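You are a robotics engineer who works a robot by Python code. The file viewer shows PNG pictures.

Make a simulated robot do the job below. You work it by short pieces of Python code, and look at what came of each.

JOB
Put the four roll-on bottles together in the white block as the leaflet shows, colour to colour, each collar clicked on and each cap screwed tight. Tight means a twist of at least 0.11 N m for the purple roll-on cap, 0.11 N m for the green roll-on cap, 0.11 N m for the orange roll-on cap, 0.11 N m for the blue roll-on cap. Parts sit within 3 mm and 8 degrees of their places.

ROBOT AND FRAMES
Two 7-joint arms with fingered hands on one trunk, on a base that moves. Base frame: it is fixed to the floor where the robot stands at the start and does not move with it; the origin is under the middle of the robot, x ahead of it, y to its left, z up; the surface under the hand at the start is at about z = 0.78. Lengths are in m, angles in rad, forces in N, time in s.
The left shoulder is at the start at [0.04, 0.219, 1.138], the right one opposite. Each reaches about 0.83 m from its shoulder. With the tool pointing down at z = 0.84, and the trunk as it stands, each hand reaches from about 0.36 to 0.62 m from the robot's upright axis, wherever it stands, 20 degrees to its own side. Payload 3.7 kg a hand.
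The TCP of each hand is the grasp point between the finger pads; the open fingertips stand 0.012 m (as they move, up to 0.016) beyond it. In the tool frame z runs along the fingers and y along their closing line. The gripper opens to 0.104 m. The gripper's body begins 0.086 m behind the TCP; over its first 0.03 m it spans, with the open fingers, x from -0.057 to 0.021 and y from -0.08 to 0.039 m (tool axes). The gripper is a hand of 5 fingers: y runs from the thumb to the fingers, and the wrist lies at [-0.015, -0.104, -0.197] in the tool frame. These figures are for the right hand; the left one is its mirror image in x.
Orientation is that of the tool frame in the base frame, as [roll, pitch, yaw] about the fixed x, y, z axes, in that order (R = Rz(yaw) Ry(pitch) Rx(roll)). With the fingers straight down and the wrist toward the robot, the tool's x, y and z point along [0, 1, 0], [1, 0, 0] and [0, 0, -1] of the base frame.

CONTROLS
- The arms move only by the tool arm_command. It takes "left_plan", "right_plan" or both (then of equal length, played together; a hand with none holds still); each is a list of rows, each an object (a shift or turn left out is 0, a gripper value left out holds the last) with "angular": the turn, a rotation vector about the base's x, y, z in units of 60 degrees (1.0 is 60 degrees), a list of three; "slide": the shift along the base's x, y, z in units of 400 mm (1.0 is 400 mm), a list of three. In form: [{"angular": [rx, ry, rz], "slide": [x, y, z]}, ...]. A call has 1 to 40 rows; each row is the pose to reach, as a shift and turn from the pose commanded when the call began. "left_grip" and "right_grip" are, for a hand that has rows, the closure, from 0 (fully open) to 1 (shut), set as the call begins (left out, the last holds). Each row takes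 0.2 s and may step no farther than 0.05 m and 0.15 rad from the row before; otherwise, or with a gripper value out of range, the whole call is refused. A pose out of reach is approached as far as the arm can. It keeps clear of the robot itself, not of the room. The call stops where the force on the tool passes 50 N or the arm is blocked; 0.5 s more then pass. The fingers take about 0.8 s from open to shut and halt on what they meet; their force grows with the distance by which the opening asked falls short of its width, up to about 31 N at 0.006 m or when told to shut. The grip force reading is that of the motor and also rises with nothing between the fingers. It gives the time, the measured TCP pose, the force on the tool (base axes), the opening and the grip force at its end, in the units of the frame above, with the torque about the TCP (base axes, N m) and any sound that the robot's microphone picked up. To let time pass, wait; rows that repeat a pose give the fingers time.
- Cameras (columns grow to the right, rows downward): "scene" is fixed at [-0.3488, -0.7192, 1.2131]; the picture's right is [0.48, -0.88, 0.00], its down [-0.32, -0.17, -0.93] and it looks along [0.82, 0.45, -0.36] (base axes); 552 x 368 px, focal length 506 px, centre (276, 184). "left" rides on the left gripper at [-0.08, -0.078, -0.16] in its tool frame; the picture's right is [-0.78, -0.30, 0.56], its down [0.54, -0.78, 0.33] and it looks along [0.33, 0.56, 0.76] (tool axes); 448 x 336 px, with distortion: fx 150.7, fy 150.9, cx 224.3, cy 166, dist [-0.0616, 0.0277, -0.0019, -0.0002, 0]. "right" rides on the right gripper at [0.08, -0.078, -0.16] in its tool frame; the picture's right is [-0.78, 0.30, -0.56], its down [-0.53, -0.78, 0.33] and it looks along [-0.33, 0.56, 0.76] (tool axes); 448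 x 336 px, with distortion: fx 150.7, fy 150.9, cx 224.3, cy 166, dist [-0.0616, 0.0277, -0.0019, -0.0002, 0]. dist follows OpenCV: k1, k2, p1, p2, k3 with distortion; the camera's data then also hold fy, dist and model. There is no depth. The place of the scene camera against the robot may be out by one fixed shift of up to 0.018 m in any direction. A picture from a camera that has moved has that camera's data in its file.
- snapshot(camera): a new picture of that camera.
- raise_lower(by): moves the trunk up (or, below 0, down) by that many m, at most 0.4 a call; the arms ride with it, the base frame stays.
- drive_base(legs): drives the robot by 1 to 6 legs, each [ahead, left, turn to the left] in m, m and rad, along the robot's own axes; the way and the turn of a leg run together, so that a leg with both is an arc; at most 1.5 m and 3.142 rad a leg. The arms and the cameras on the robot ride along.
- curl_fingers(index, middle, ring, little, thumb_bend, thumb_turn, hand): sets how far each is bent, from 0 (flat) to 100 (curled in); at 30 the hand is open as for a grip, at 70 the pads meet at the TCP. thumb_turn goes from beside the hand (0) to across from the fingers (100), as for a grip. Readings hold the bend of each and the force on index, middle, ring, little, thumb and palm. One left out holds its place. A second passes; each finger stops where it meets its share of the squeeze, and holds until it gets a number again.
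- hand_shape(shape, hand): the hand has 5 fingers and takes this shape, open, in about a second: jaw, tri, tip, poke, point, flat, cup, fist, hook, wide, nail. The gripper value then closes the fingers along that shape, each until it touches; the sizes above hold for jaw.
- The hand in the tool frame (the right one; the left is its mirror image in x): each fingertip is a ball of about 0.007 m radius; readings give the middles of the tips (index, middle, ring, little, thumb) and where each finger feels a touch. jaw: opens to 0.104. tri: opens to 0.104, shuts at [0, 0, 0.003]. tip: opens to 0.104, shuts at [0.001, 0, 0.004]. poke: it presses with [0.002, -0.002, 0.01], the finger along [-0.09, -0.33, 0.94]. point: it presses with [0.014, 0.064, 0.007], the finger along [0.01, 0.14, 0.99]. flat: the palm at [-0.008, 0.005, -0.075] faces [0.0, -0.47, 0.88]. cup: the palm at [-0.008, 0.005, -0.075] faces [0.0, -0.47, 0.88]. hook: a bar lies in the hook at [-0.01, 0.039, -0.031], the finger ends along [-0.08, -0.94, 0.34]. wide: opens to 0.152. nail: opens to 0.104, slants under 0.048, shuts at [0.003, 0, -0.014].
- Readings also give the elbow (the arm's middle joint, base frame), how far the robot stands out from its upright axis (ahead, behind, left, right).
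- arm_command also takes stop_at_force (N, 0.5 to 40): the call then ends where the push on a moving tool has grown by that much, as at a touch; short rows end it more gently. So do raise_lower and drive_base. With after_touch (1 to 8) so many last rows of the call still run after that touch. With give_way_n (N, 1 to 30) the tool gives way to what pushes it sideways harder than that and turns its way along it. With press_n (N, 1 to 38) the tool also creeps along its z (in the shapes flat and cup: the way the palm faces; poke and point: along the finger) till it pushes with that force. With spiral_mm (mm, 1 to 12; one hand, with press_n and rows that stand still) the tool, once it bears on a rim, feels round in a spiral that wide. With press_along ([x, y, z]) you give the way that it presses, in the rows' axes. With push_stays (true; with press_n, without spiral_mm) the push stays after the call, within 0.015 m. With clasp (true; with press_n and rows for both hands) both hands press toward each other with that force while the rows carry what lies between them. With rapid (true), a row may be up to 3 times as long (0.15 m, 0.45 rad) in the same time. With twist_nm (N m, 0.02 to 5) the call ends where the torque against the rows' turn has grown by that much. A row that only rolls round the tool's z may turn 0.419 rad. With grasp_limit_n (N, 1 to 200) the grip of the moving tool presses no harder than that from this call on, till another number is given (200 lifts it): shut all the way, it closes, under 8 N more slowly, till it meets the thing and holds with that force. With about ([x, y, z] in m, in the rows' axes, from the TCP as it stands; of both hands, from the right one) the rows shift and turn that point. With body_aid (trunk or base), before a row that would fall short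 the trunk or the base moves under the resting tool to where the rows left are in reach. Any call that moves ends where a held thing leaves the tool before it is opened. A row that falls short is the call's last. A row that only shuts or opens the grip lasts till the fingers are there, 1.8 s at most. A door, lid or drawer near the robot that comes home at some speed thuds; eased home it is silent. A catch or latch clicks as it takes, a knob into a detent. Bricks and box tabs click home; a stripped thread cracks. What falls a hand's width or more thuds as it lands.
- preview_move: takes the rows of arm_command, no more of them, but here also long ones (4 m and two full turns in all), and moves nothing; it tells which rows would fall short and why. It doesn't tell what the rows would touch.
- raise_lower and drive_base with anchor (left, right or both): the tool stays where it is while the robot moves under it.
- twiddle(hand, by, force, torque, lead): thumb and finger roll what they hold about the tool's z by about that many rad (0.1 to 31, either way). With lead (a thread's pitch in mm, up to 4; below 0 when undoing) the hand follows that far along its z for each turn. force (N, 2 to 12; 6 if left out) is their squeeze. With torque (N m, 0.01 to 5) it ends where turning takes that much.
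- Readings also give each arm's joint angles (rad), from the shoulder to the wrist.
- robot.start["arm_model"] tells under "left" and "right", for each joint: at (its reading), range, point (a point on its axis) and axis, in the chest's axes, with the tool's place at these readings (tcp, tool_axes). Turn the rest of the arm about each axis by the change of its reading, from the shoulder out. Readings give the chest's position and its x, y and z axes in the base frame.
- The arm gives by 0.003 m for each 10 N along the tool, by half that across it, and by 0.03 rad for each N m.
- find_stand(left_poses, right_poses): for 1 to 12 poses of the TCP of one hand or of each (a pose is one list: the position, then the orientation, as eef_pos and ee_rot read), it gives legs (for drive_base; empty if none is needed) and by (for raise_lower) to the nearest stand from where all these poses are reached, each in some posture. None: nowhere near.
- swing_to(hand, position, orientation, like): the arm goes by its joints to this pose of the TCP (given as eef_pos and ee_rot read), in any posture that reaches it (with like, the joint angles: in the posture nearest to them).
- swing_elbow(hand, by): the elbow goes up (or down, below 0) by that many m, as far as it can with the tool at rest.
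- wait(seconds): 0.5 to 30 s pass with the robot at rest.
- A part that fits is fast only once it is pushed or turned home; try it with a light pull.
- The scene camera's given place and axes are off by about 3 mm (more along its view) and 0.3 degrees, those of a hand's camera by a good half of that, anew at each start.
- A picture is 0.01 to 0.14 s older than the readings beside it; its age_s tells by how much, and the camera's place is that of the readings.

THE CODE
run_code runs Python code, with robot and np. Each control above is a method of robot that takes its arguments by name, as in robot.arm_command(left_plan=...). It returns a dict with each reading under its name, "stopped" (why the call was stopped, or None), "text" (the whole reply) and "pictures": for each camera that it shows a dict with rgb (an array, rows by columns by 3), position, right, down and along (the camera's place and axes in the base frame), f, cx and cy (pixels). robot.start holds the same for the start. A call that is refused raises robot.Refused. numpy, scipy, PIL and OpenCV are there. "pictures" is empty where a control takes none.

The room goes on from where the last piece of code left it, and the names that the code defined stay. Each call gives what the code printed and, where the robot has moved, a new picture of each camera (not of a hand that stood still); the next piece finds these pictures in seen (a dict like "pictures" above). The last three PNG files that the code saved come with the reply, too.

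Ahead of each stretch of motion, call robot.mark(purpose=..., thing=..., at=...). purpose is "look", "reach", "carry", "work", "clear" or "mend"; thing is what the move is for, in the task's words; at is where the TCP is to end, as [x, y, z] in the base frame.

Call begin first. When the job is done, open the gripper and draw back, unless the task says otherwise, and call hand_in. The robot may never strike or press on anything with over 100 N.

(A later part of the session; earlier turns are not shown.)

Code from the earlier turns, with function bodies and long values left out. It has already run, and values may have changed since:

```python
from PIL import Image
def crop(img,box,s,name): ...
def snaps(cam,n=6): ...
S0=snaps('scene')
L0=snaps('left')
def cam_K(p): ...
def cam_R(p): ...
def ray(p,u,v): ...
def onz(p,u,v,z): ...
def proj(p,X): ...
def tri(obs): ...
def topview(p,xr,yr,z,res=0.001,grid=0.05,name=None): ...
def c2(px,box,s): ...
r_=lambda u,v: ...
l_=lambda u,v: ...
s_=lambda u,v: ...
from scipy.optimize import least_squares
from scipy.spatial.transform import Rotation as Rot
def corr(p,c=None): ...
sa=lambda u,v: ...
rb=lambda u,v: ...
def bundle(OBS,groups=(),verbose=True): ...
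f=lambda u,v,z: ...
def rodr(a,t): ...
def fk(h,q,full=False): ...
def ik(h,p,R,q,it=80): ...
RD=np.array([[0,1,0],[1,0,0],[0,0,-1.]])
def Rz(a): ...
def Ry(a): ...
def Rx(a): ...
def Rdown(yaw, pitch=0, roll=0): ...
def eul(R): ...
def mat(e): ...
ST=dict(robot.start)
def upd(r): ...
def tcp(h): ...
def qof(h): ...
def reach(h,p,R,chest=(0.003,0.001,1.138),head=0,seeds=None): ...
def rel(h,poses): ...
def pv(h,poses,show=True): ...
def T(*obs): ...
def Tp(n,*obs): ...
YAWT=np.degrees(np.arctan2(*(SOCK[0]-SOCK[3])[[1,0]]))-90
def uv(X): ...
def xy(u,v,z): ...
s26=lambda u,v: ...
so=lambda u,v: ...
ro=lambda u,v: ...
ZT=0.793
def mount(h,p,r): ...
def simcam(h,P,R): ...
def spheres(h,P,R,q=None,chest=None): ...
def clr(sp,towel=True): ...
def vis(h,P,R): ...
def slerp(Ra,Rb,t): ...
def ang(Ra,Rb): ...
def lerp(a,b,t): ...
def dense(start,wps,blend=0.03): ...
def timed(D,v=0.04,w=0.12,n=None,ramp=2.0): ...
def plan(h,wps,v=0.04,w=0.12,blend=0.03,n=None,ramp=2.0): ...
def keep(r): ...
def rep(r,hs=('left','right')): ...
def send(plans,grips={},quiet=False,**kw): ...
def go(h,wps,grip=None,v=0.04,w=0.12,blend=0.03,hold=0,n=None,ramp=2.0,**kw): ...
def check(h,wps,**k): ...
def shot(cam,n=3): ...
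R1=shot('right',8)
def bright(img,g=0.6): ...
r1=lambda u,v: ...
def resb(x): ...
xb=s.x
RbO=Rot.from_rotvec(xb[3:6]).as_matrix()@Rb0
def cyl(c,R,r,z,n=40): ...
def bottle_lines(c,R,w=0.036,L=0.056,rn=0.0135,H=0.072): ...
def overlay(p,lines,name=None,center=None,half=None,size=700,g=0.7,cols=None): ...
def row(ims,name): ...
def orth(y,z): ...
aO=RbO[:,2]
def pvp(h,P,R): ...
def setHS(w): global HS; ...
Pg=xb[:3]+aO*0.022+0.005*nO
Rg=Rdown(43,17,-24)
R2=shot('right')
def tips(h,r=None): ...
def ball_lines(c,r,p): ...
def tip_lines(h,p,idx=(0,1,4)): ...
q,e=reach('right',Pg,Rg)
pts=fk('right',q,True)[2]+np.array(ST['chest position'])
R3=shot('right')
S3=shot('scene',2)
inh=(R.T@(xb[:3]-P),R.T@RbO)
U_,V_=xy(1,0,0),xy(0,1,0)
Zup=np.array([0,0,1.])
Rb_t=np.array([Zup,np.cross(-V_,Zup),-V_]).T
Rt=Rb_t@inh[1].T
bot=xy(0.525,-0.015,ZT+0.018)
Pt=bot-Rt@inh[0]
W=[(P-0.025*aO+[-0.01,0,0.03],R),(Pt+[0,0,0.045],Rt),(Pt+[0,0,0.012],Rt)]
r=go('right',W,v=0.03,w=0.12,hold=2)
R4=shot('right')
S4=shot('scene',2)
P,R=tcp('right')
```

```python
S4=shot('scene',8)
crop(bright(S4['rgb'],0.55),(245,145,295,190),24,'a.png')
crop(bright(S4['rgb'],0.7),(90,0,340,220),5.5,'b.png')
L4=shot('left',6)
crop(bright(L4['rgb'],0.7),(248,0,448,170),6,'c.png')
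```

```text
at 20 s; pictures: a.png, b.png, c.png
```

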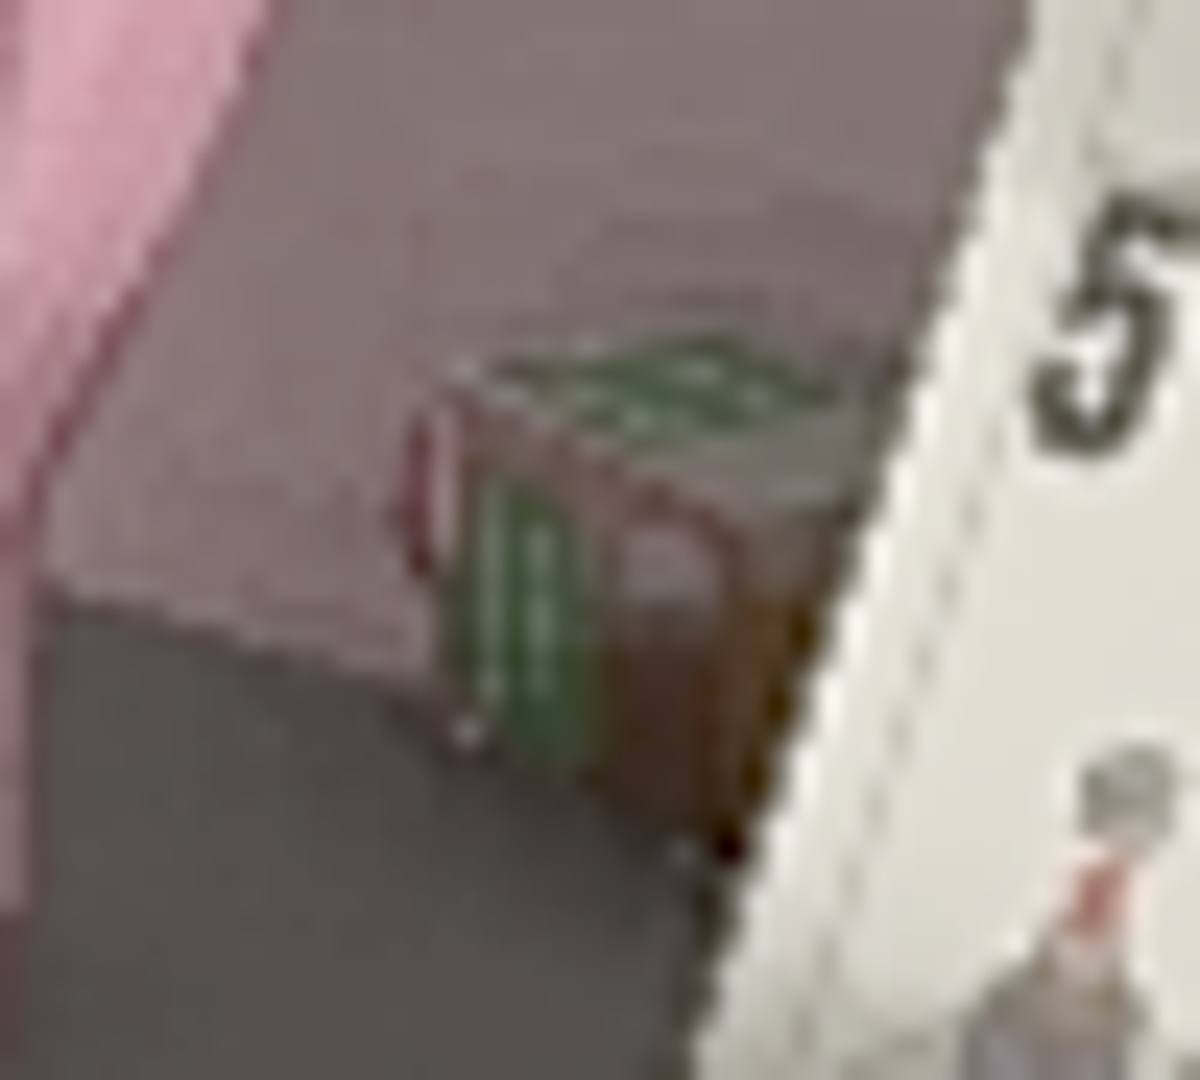

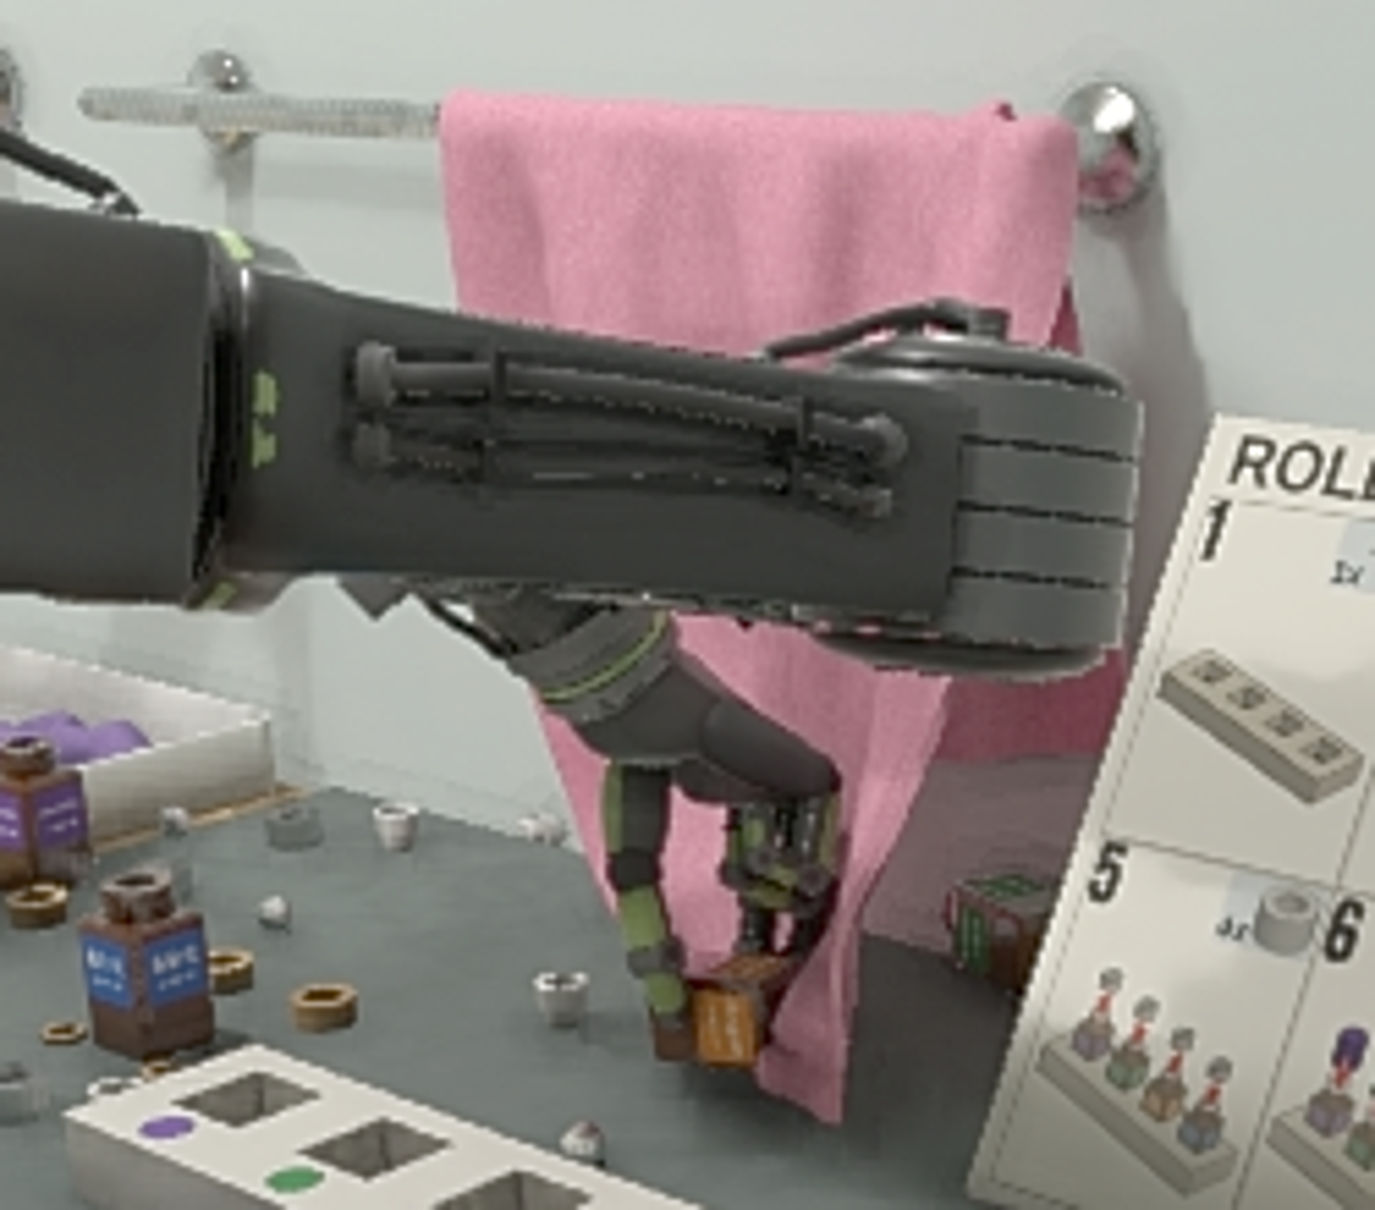

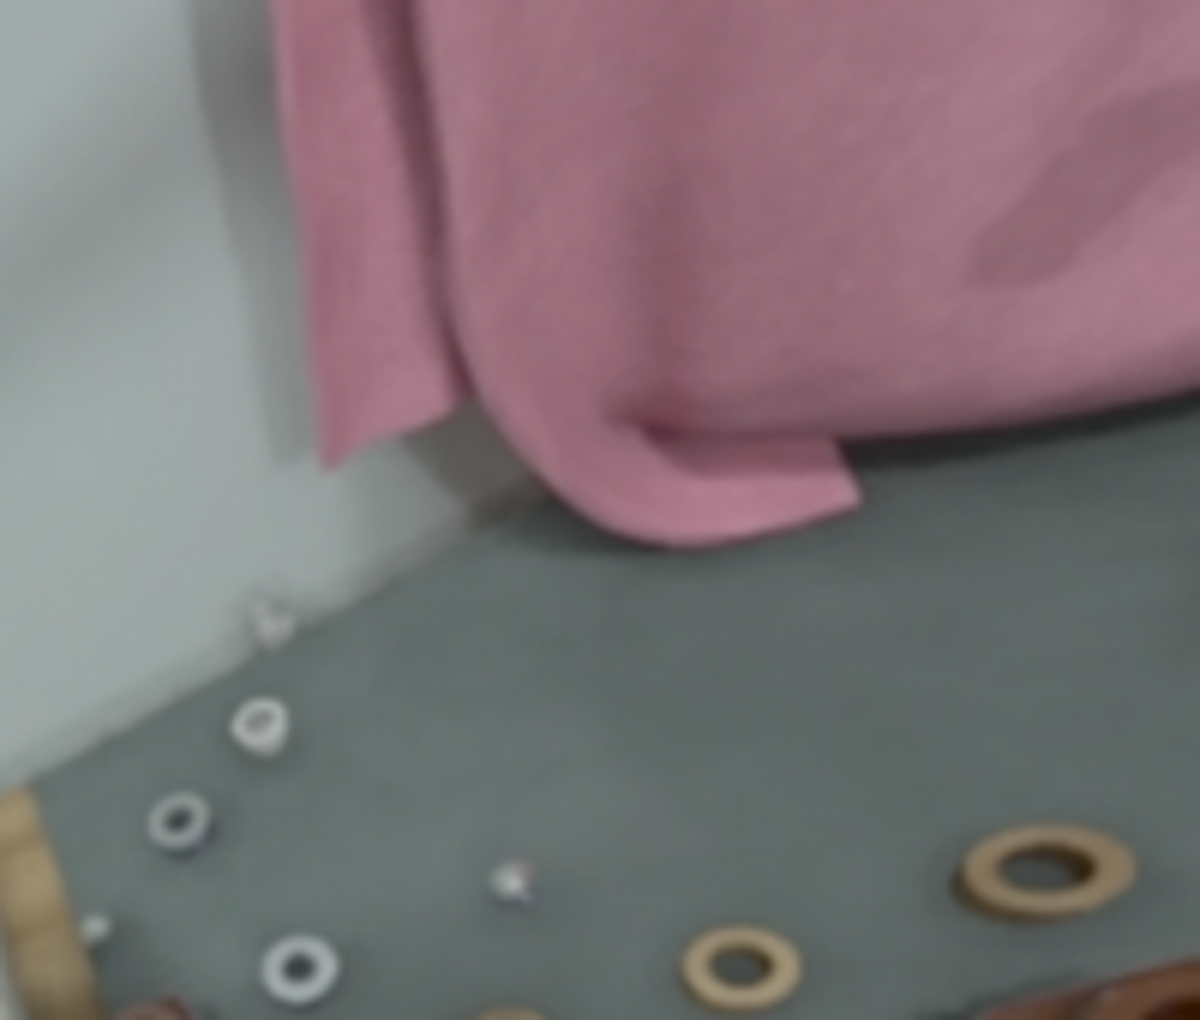

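```python
sg=lambda u,v:(S4,)+c2((u,v),(245,145),24)
Sc=corr(S4)
for u,v in ((450,735),(735,865)): print(uv(onz(Sc,*sg(u,v)[1:],ZT)).round(4))
for u,v in ((450,385),(740,535),(720,335)): print('top',uv(onz(Sc,*sg(u,v)[1:],ZT+0.036)).round(4))
def flatR(az): a=Rz(az)@np.array([1.,0,0]); return np.array([Zup,np.cross(a,Zup),a]).T
obg=[((-1,1),1,sg(452,735)),((-1,1),0,sg(735,865)),((1,1),1,sg(452,385)),((1,1),0,sg(740,535)),((1,-1),1,sg(720,335))]
def resg(x):
    R=flatR(x[2]); c=np.array([x[0],x[1],ZT+0.018]); o=[]
    for (a,b),l,(p,u,v) in obg: o+=list(proj(Sc,c+R@[a*0.0175,-b*0.0175,l*0.053])[0]-[u,v])
    return np.array(o)
s=least_squares(resg,[0.64,-0.2,50]); print(s.x,s.fun.round(1))
RbG=flatR(s.x[2]); botG=np.array([s.x[0],s.x[1],ZT+0.018]); print('bottom',uv(botG).round(4),'neck top',uv(botG+RbG[:,2]*0.068).round(4),'az in table',s.x[2]-YAWT)
overlay(S4,bottle_lines(botG,RbG,0.036,0.054,0.0125,0.068),'a.png',g=0.55)
sb=lambda u,v:(S4,)+c2((u,v),(90,0),5.5)
lb=lambda u,v:(L0,)+c2((u,v),(0,0),3.2)
Tp('rail end',sb(85,102),lb(405,222))
Tp('rail mount left',sb(220,75),lb(422,115))
def onu(p,u_,v_,U):
    o,d=ray(corr(p),u_,v_); o=uv(o);d=uv(d); return o+d*(U-o[0])/d[0]
print('back flap bottom',onu(*sb(930,762),0.665).round(3),onu(*sb(1095,755),0.665).round(3))
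print('towel top right',onu(*sb(1075,130),0.655).round(3),'top left',onu(*sb(440,95),0.655).round(3))
print('corner',uv(onz(Sc,*sb(840,1120)[1:],0.80)))
Tp('back flap corner now',(L4,)+c2((330,467),(248,0),6),(L0,)+c2((583,133),(150,50),4)) if 0 else print(c2((330,467),(248,0),6),c2((583,133),(150,50),4))
r=upd(robot.wait(seconds=0.5)); rep(r,['right'])
```

```text
[ 0.6826 -0.0253  0.793 ]
[ 0.6714 -0.0713  0.793 ]
top [ 0.6863 -0.0227  0.829 ]
top [ 0.6684 -0.0744  0.829 ]
top [ 0.7156 -0.0343  0.829 ]
[ 0.66242491 -0.19470187 63.06434051] [-0.2 -0.6  0.2  0.3 -0.4  0.4 -0.   0.1  0.4 -0.1]
bottom [ 0.6859 -0.0789  0.811 ] neck top [ 0.7059 -0.0139  0.811 ] az in table 72.88524571367584
rail end [0.7218 0.3854 1.1433] uv [0.6455 0.5028 1.1433] [0.0002 0.0002]
rail mount left [0.785  0.3543 1.1546] uv [0.7131 0.483  1.1546] [0.0007 0.0007]
back flap bottom [ 0.665 -0.027  0.891] [ 0.665 -0.115  0.91 ]
towel top right [ 0.655 -0.112  1.152] top left [0.655 0.245 1.154]
corner [ 0.51080993 -0.11116939  0.8       ]
(302.5, 77.33333333333333) (295.25, 82.75)
t 20.9 stopped: None
  right pos [0.5123, -0.1254, 0.8274] rot [-3.008, 0.19, 1.334] F [-0.09, 0.06, -0.23] T [-0.03, -0.12, 0.27] w 0.0301 gf 11.8 ff [4.5, 9.2, 0.0, 0.0, 13.7, 0.0] q [1.35, 0.49, -1.6, 1.69, -2.32, 1.58, -1.71]
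  > right_touch: [[0.008, 0.0147, 0.005], [-0.0092, 0.0193, 0.0034], -, -, [-0.0045, -0.0233, 0.0022]]
at 21 s; pictures: scene, a.png
```

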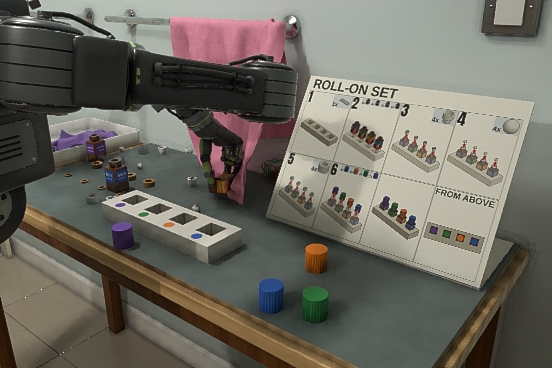

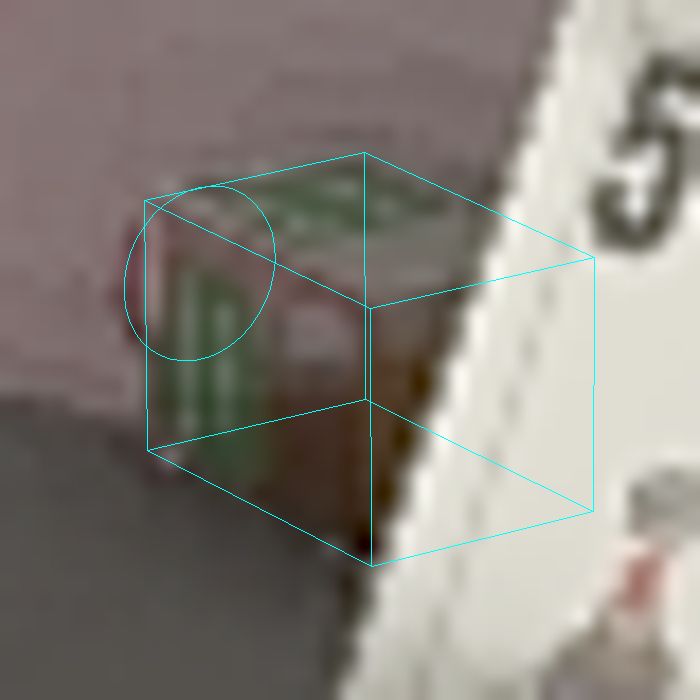

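```python
print('back flap corner before',onu(L0,295.25,82.75,0.656).round(3),'now',onu(L4,302.5,77.33,0.656).round(3))
S5=shot('scene',4)
def cr(p,box,s,g=0.7): 
    im=Image.fromarray(bright(p['rgb'],g)).crop(box); return im.resize((int(im.width*s),int(im.height*s)),Image.BICUBIC)
row([cr(S3,(160,5,310,60),5),cr(S5,(160,5,310,60),5)],'a.png')
cr(S5,(200,155,260,212),20,0.6).save('b.png')
row([cr(R1,(195,120,250,175),9),cr(R2,(195,185,250,240),9),cr(S0,(245,150,300,205),9)],'c.png')
```

```text
back flap corner before [0.656 0.265 0.908] now [0.656 0.249 0.911]
[None, None]
[None, None, None]
at 21 s; pictures: a.png, b.png, c.png
```

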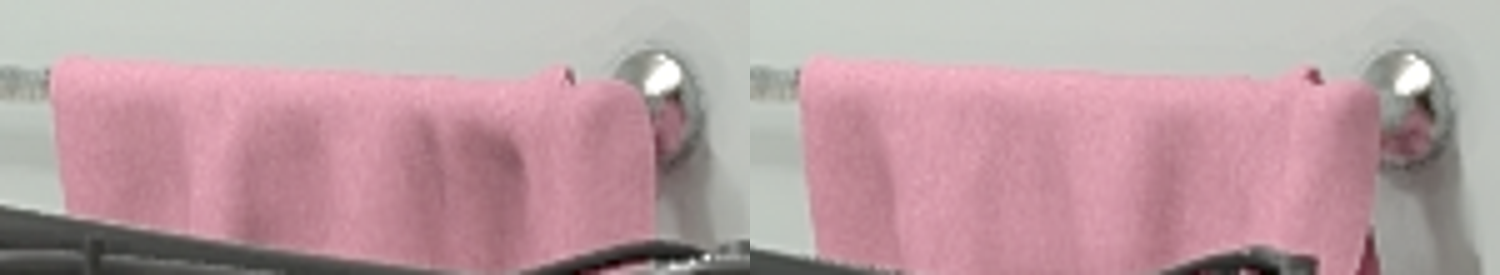

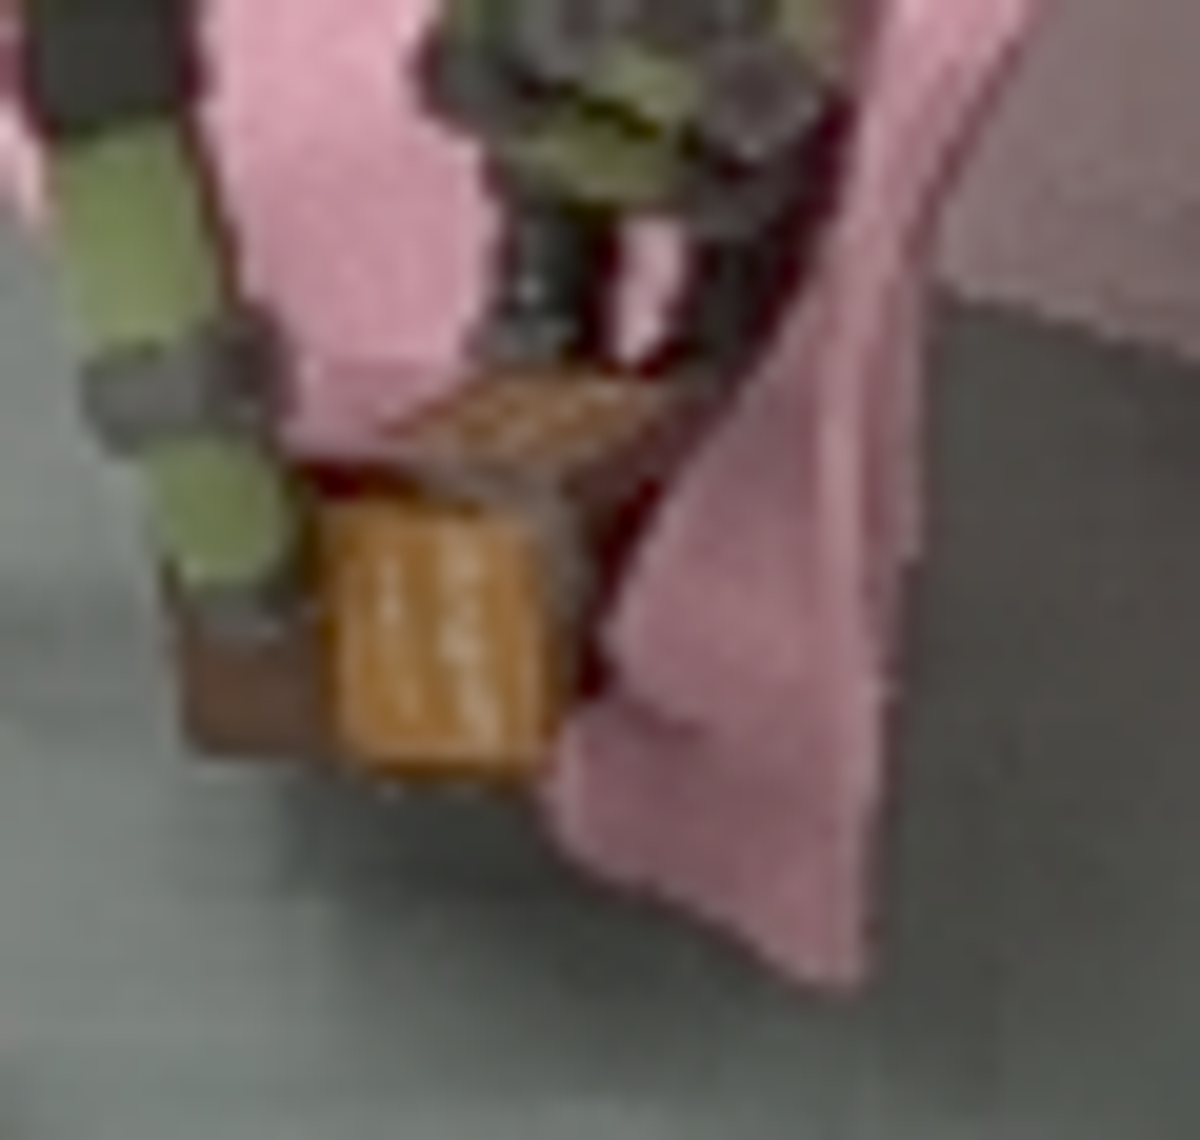

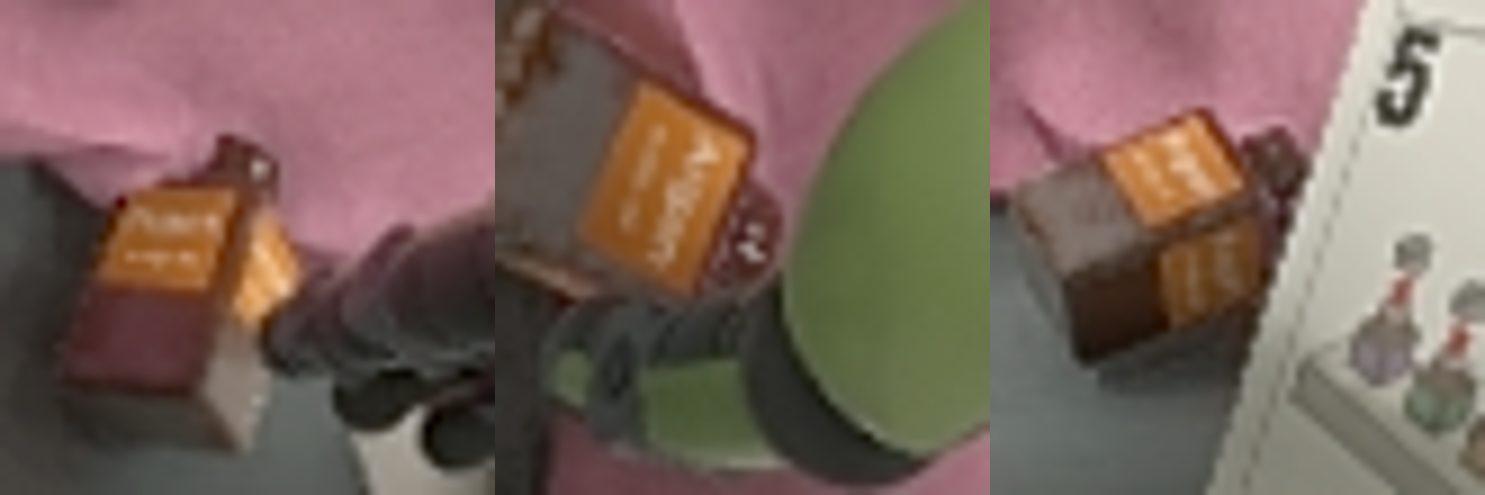

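```python
P,R=tcp('right'); print(uv(P))
neck=P+R@np.array([-0.035,0.008,0.0])
def about(P,R,c,Q): return c+Q@(P-c),Q@R
P1,R1_=about(P,R,neck,Rz(45)); P1=P1+xy(0.0,-0.01,0.005)
check('right',[(P1,R1_)])
robot.mark(purpose='mend',thing='orange bottle caught on the towel',at=P1.tolist())
r=go('right',[(P1,R1_)],grip=1.0,w=0.08,hold=3,grasp_limit_n=22)
S6=shot('scene',3);R6=shot('right',3)
row([cr(S6,(170,110,300,220),6),cr(R6,(130,110,280,260),5)],'a.png')
```

```text
[ 0.52618197 -0.03617984  0.8274    ]
9 rows; every row is in reach
  worst clearance (np.float64(0.015992778109051094), 'table', 0) q end [ 1.39  0.76 -1.67  1.92 -2.26  1.12 -2.41]
t 24.3 stopped: None
  right pos [0.485, -0.1463, 0.8331] rot [-3.014, 0.191, 2.116] F [0.36, -0.15, -0.34] T [-0.03, 0.0, -0.29] w 0.027 gf 21.3 ff [14.7, 9.7, 0.1, 0.0, 24.1, 0.0] q [1.39, 0.77, -1.67, 1.93, -2.27, 1.13, -2.4]
  > right_touch: [[0.0081, 0.0174, 0.0049], [-0.0083, 0.0147, 0.0052], -, -, [0.0048, -0.0227, 0.003]]
  > right joints allow a turn about the tool's z of: [5.585, -0.349]
[None, None]
at 24 s; pictures: scene, right, a.png
```

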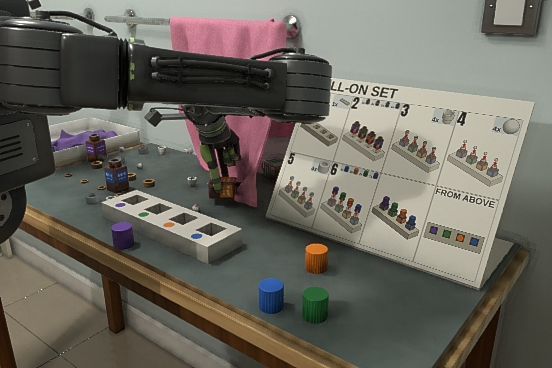

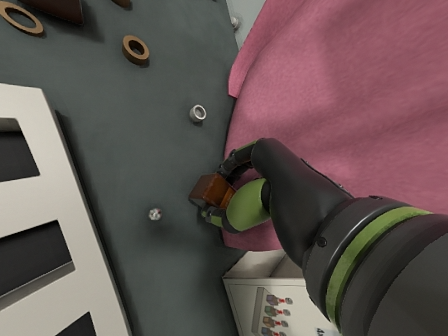

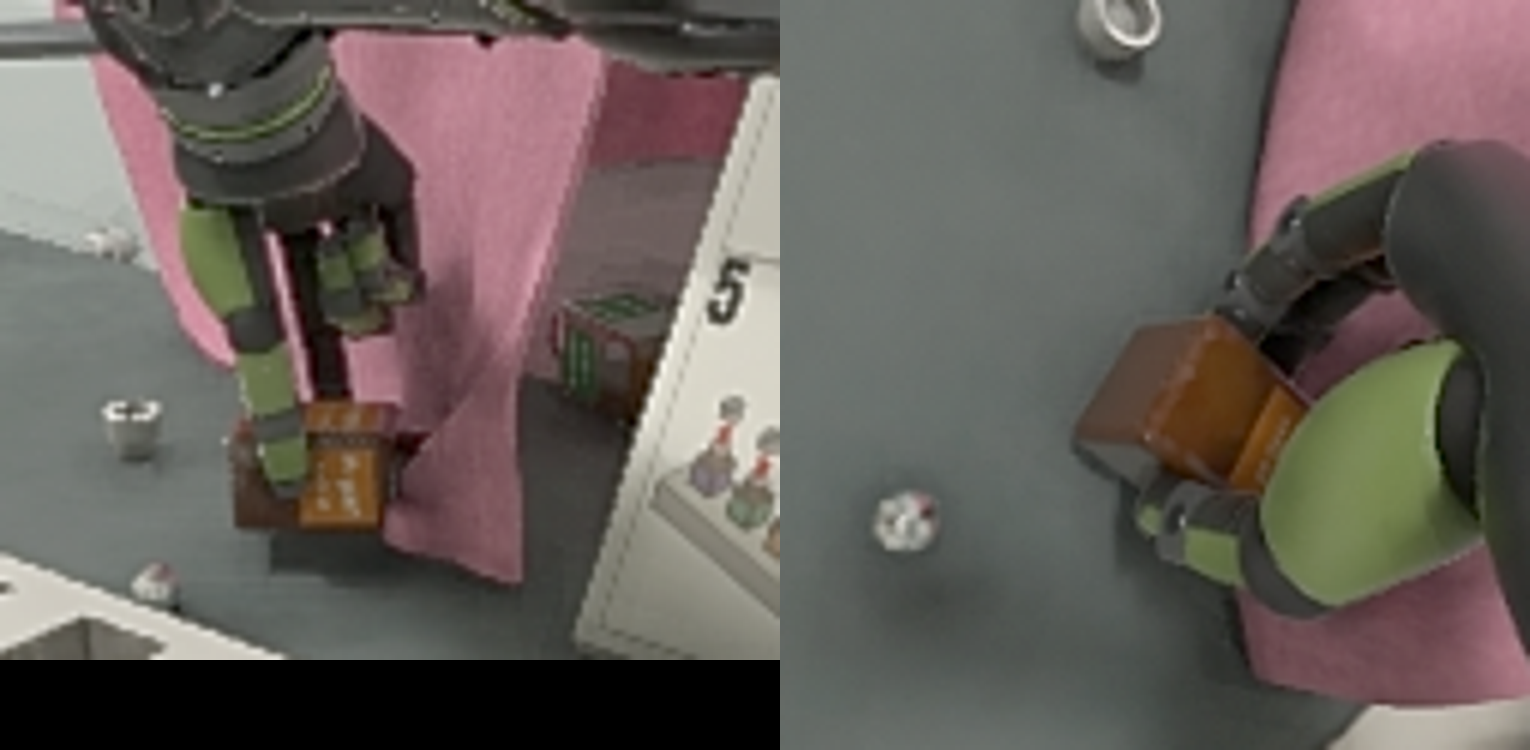

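```python
P,R=tcp('right')
r=go('right',[(P+xy(-0.022,0,-0.011),R)],v=0.008,hold=3,stop_at_force=8)
S7=shot('scene',3);R7=shot('right',3)
row([cr(S7,(170,110,300,220),6),cr(R7,(130,110,280,260),5)],'a.png')
```

```text
t 26.4 stopped: None
  right pos [0.4626, -0.1424, 0.8234] rot [-3.013, 0.194, 2.125] F [0.43, 0.46, 0.41] T [-0.01, -0.07, -0.28] w 0.0269 gf 22.1 ff [13.3, 12.3, 0.0, 0.0, 24.9, 0.1] q [1.36, 0.78, -1.68, 2.0, -2.33, 1.14, -2.34]
  > right_touch: [[0.0087, 0.0167, 0.0052], [-0.0088, 0.0177, 0.0049], -, -, [0.0014, -0.0218, 0.0036]]
  > right joints allow a turn about the tool's z of: [5.585, -0.349]
[None, None]
at 27 s; pictures: scene, right, a.png
```

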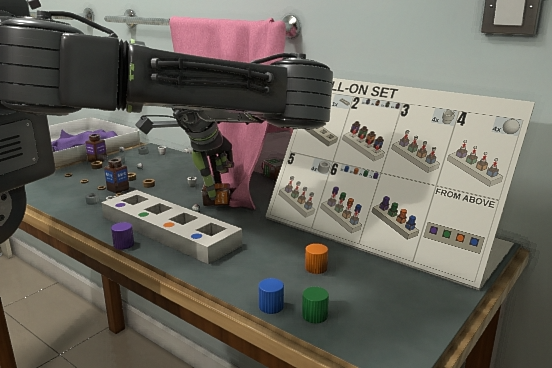

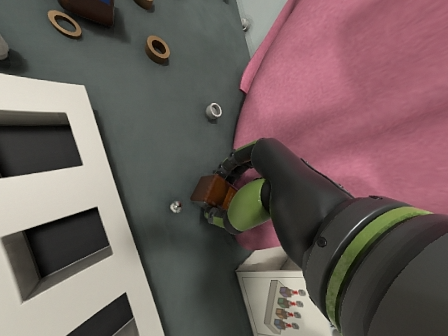

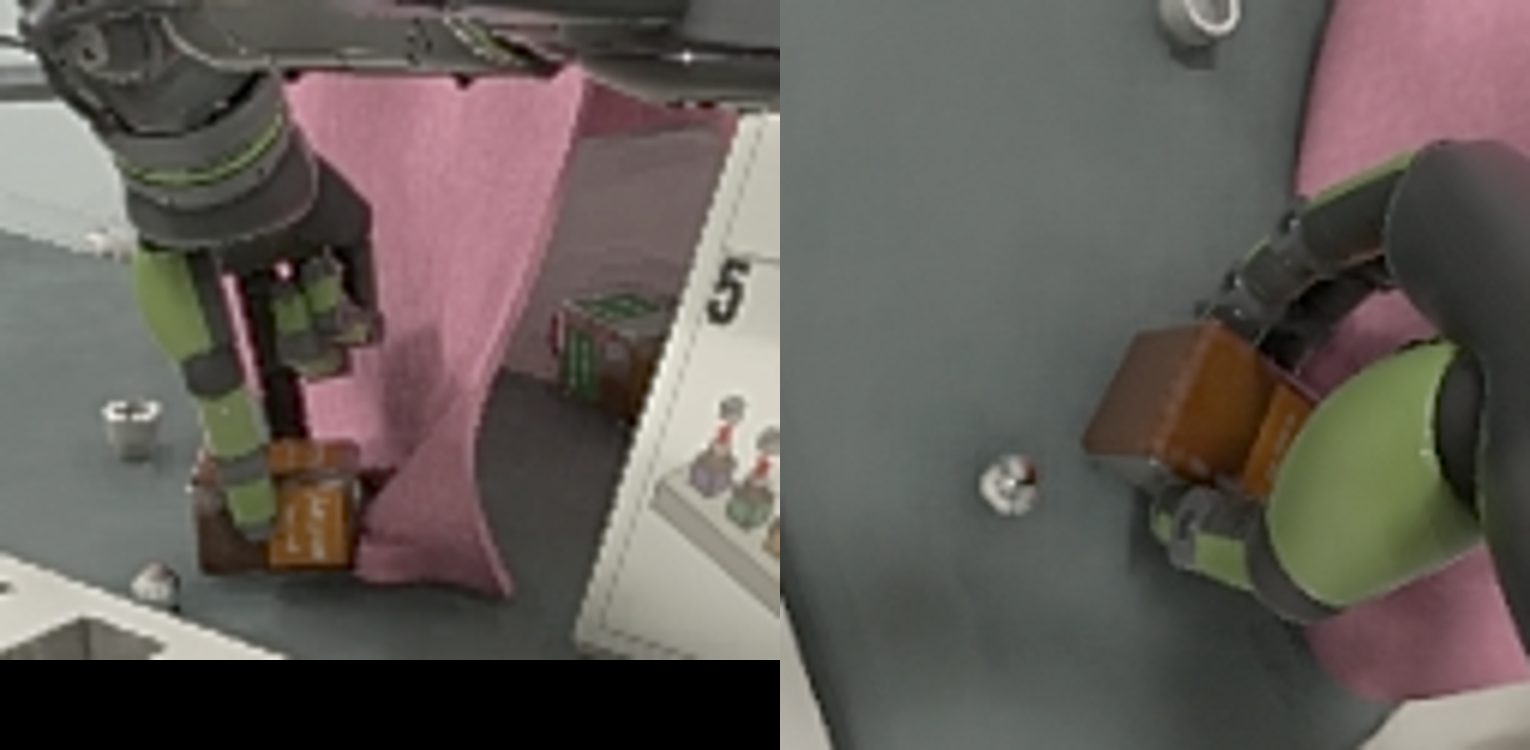

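```python
P,R=tcp('right')
Pd=P+xy(0.04,0.005,0)
robot.mark(purpose='mend',thing='orange bottle caught on the towel',at=(Pd-[0,0,0.008]).tolist())
r=go('right',[(Pd+[0,0,0.001],R),(Pd-[0,0,0.014],R)],v=0.012,blend=0.004,stop_at_force=2.5)
S8=shot('scene',3);R8=shot('right',3)
row([cr(S8,(170,110,300,220),6),cr(R8,(130,110,280,260),5)],'a.png')
print(tips('right').round(4))
```

```text
t 29.5 stopped: stopped in row 6 (right hand): the force on the tool changed by as much as was asked; the commanded pose now lies on the row's line, as far along as the tool got
  right pos [0.5028, -0.1436, 0.8219] rot [-3.012, 0.194, 2.123] F [-1.4, 0.1, 0.2] T [-0.05, -0.03, -0.34] w 0.0268 gf 22.2 ff [13.3, 11.1, 0.1, 0.0, 25.4, 0.0] q [1.37, 0.73, -1.67, 1.84, -2.27, 1.08, -2.44]
  > right_touch: [[0.0096, 0.0165, 0.0045], [-0.008, 0.0157, 0.0041], -, -, [0.0007, -0.0223, 0.0034]]
  > right joints allow a turn about the tool's z of: [5.585, -0.349]
  > stopped in row 6 (right hand): the force on the tool changed by as much as was asked; the commanded pose now lies on the row's line, as far along as the tool got
[None, None]
[[ 0.5159 -0.127   0.8136]
 [ 0.5244 -0.1418  0.8178]
 [ 0.5129 -0.1521  0.8905]
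 [ 0.5184 -0.1607  0.8982]
 [ 0.4786 -0.1573  0.822 ]]
at 30 s; pictures: scene, right, a.png
```

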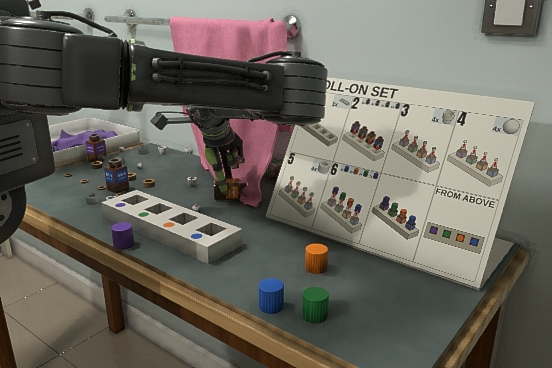

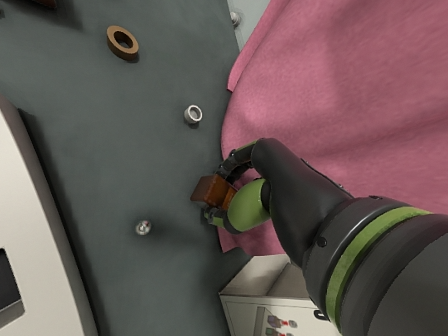

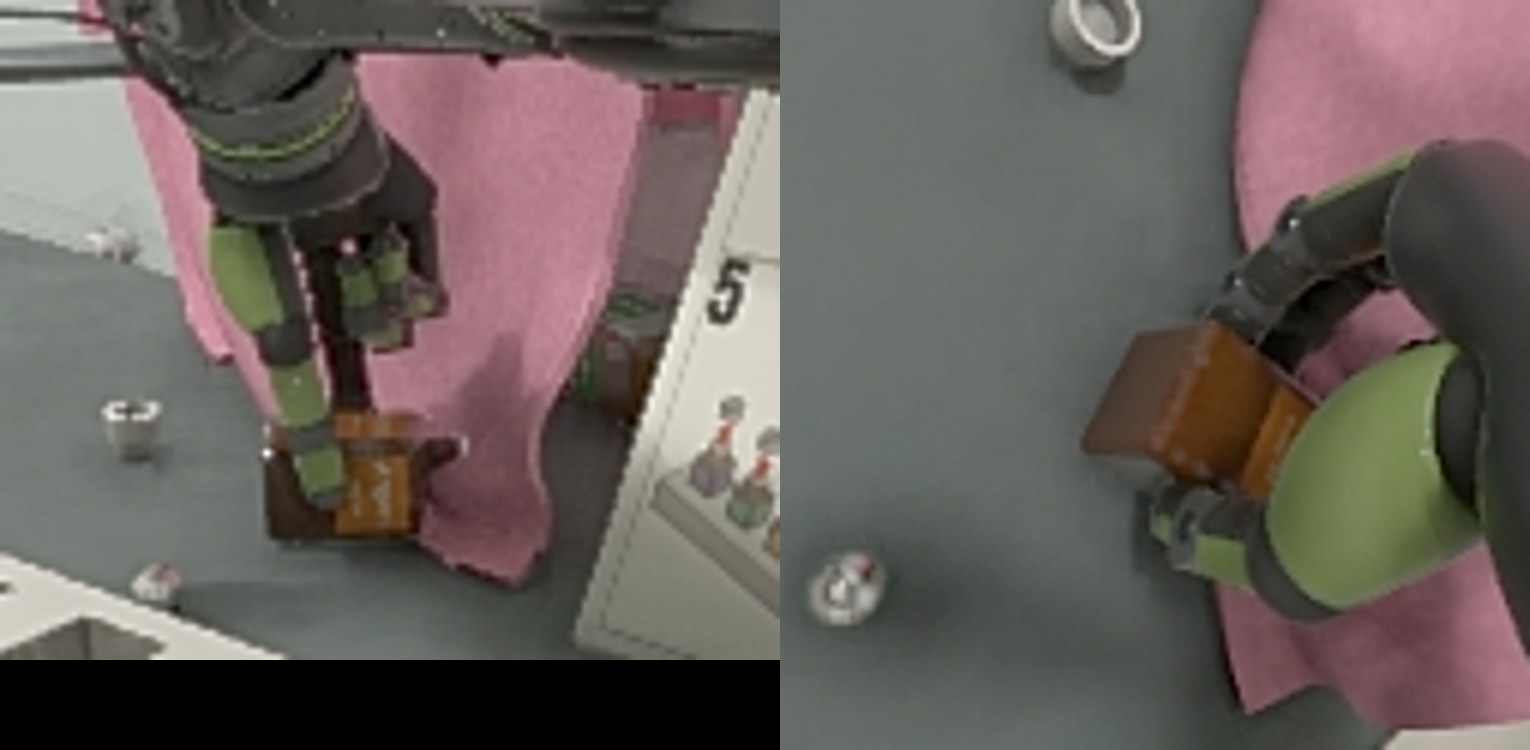

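```python
CORN={'bTL':(1,-1,0),'bTR':(1,1,0),'bDR':(-1,1,0),'bDL':(-1,-1,0),'sTL':(1,-1,1),'sTR':(1,1,1),'sDL':(-1,-1,1),'sDR':(-1,1,1)}
def fitbox(ob,c0,R0_,w=0.034,L=0.052):
    def rs(x):
        R=Rot.from_rotvec(x[3:6]).as_matrix()@R0_; o=[]
        for n,(p,u,v) in ob:
            a,b,c=CORN[n]; o+=list(proj(corr(p),x[:3]+R@[a*w/2,b*w/2,c*L])[0]-[u,v])
        return np.array(o+list(x[3:6]*0.5))
    s=least_squares(rs,list(c0)+[0,0,0],loss='soft_l1',f_scale=0.5); print('res',s.fun.round(1))
    return s.x[:3],Rot.from_rotvec(s.x[3:6]).as_matrix()@R0_
r8=lambda u,v:(R8,)+c2((u-780,v),(130,110),5); s8=lambda u,v:(S8,)+c2((u,v),(170,110),6)
print(flatR(-57).round(2))
botO,RbO=fitbox([('bTL',r8(1215,322)),('bTR',r8(1165,460)),('bDL',r8(1140,335)),('bDR',r8(1085,447)),('bTR',s8(268,455)),('bDR',s8(270,540)),('sDR',s8(418,538)),('sTR',s8(412,450)),('sTL',s8(405,412))],[0.49,-0.13,0.812],flatR(-57))
print(botO,RbO.round(3),np.degrees(np.arctan2(RbO[1,2],RbO[0,2])))
aO=RbO[:,2];nO=RbO[:,0];cO=RbO[:,1]
def ikq(h,P,R,q=None,chest=None):
    cp=np.array(ST['chest position']) if chest is None else np.array(chest); CA=np.array(ST['chest axes']).T
    return ik(h,CA.T@(np.array(P)-cp),CA.T@R,qof(h) if q is None else q)
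def iksweep(h,wps,q=None,start=None,chest=None):
    q=qof(h) if q is None else q; worst=0
    for P,R in timed(dense(start or tcp(h),wps)):
        q,e=ikq(h,P,R,q,chest); worst=max(worst,e)
    return q,worst
for beta in (25,40):
    b=np.radians(beta); RL=orth(-cO,-nO*np.cos(b)+aO*np.sin(b)); PL=botO+aO*0.026+nO*0.004
    q,e=iksweep('left',[(PL-0.07*RL[:,2]+[0,0,0.03],RL),(PL,RL)]); print(beta,q.round(2),round(e,4))
    for tgt in ((0.45,0.08,1.03),(0.48,0.12,1.03),(0.42,0.02,1.08)):
        q2,e=iksweep('left',[(PL+[0,0,0.12],RL),(xy(*tgt),RL)],q,(PL,RL)); print('   ',tgt,q2.round(2),round(e,4),(fk('left',q2,True)[2][[3,5]]+ST['chest position']).round(3).tolist())
for P,a in (((0.42,-0.36,1.0),(10,10,0)),((0.44,-0.33,1.02),(10,10,0)),((0.42,-0.38,1.02),(20,15,0))):
    check('right',[(tcp('right')[0]+[-0.01,-0.01,0.07],tcp('right')[1]),(np.array(P),Rdown(*a))])
```

```text
[[ 0.   -0.84  0.54]
 [ 0.   -0.54 -0.84]
 [ 1.    0.    0.  ]]
res [ 0.2  0.4 -0.8 -0.2 -0.4 -0.8  0.   0.2  0.  -0.4  0.1  0.1 -0.1 -0.3
  0.7 -0.3  1.1  0.1  0.  -0.   0. ]
[ 0.48967654 -0.12315586  0.815698  ] [[-0.011 -0.817  0.577]
 [-0.03  -0.577 -0.816]
 [ 0.999 -0.026 -0.019]] -54.74185050886271
25 [ 1.05 -0.13 -1.46  1.37  0.25 -1.62  2.16] 0.0001
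    (0.45, 0.08, 1.03) [ 1.51  0.31 -1.29  2.07  0.84 -1.98  2.23] 0.0001 [[0.347, 0.297, 1.127], [0.314, 0.016, 1.202]]
    (0.48, 0.12, 1.03) [ 1.35  0.37 -1.11  2.02  0.69 -1.98  1.98] 0.0001 [[0.336, 0.317, 1.082], [0.35, 0.05, 1.202]]
    (0.42, 0.02, 1.08) [ 1.78  0.13 -1.36  1.99  1.11 -1.98  2.44] 0.0001 [[0.348, 0.243, 1.211], [0.274, -0.038, 1.252]]
40 [ 0.91 -0.02 -1.44  1.52 -0.   -1.49  2.31] 0.0002
    (0.45, 0.08, 1.03) [ 1.18  0.33 -1.07  2.23  0.45 -1.98  2.14] 0.0002 [[0.326, 0.306, 1.032], [0.29, 0.05, 1.172]]
    (0.48, 0.12, 1.03) [ 1.13  0.43 -0.98  2.18  0.46 -1.85  2.01] 0.0002 [[0.311, 0.337, 1.024], [0.327, 0.085, 1.172]]
    (0.42, 0.02, 1.08) [ 1.63  0.2  -1.31  2.18  0.83 -1.98  2.55] 0.0001 [[0.353, 0.265, 1.162], [0.251, -0.004, 1.222]]
10 rows; every row is in reach
  worst clearance (np.float64(0.020201380636041495), 'table', 0) q end [ 1.6   1.66 -1.45  2.22 -1.84  0.93 -2.66]
10 rows; every row is in reach
  worst clearance (np.float64(0.019616714234731554), 'table', 0) q end [ 1.63  1.53 -1.42  2.2  -1.87  1.03 -2.55]
11 rows; right hand would fall short: row 10, 11 (row 10: joint 7 at its end (1 is at the shoulder); short by 0.009 m and 0.017 rad; another posture of the arm reaches the last pose; with body_aid the robot looks for a place from which the rows are in reach)
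  worst clearance (np.float64(0.01987340182756326), 'table', 0) q end [ 0.97  1.78 -0.89  2.16 -1.57  0.68 -2.97]
at 30 s; pictures: scene
```

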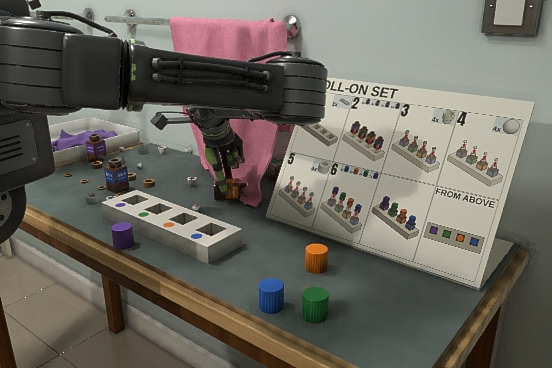

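```python
P,R=tcp('right'); Pw=np.array([0.43,-0.35,1.0]); Rw=Rdown(10,10,0)
robot.mark(purpose='clear',thing='orange bottle',at=Pw.tolist())
ps=[(P,R)]*3+plan('right',[(P+[-0.012,-0.005,0.075],R),(Pw,Rw)])
r=send({'right':ps},{'right':0.42})
robot.mark(purpose='mend',thing='orange bottle caught on the towel',at=(botO+aO*0.026).tolist())
r=upd(robot.hand_shape(shape='tri',hand='left'))
S9=shot('scene',3);R9=shot('right',3)
row([overlay(p,bottle_lines(botO,RbO,0.035,0.053,0.0125,0.068),size=750,half=hf) for p,hf in ((S9,35),(R9,35))],'a.png')
```

```text
t 33.8 stopped: None
  right pos [0.434, -0.3532, 0.9961] rot [2.971, -0.005, 1.746] F [-0.8, 0.1, -0.2] T [0.01, -0.01, 0.02] w 0.0593 gf 0.2 ff [0.0, 0.0, 0.1, 0.0, 0.0, 0.1] q [1.53, 1.61, -1.4, 2.2, -1.87, 0.94, -2.62]
  > right joints allow a turn about the tool's z of: [5.76, -0.175]
[(195, 154, 10.714285714285714), (81, 105, 10.714285714285714)]
at 35 s; pictures: scene, right, a.png
```

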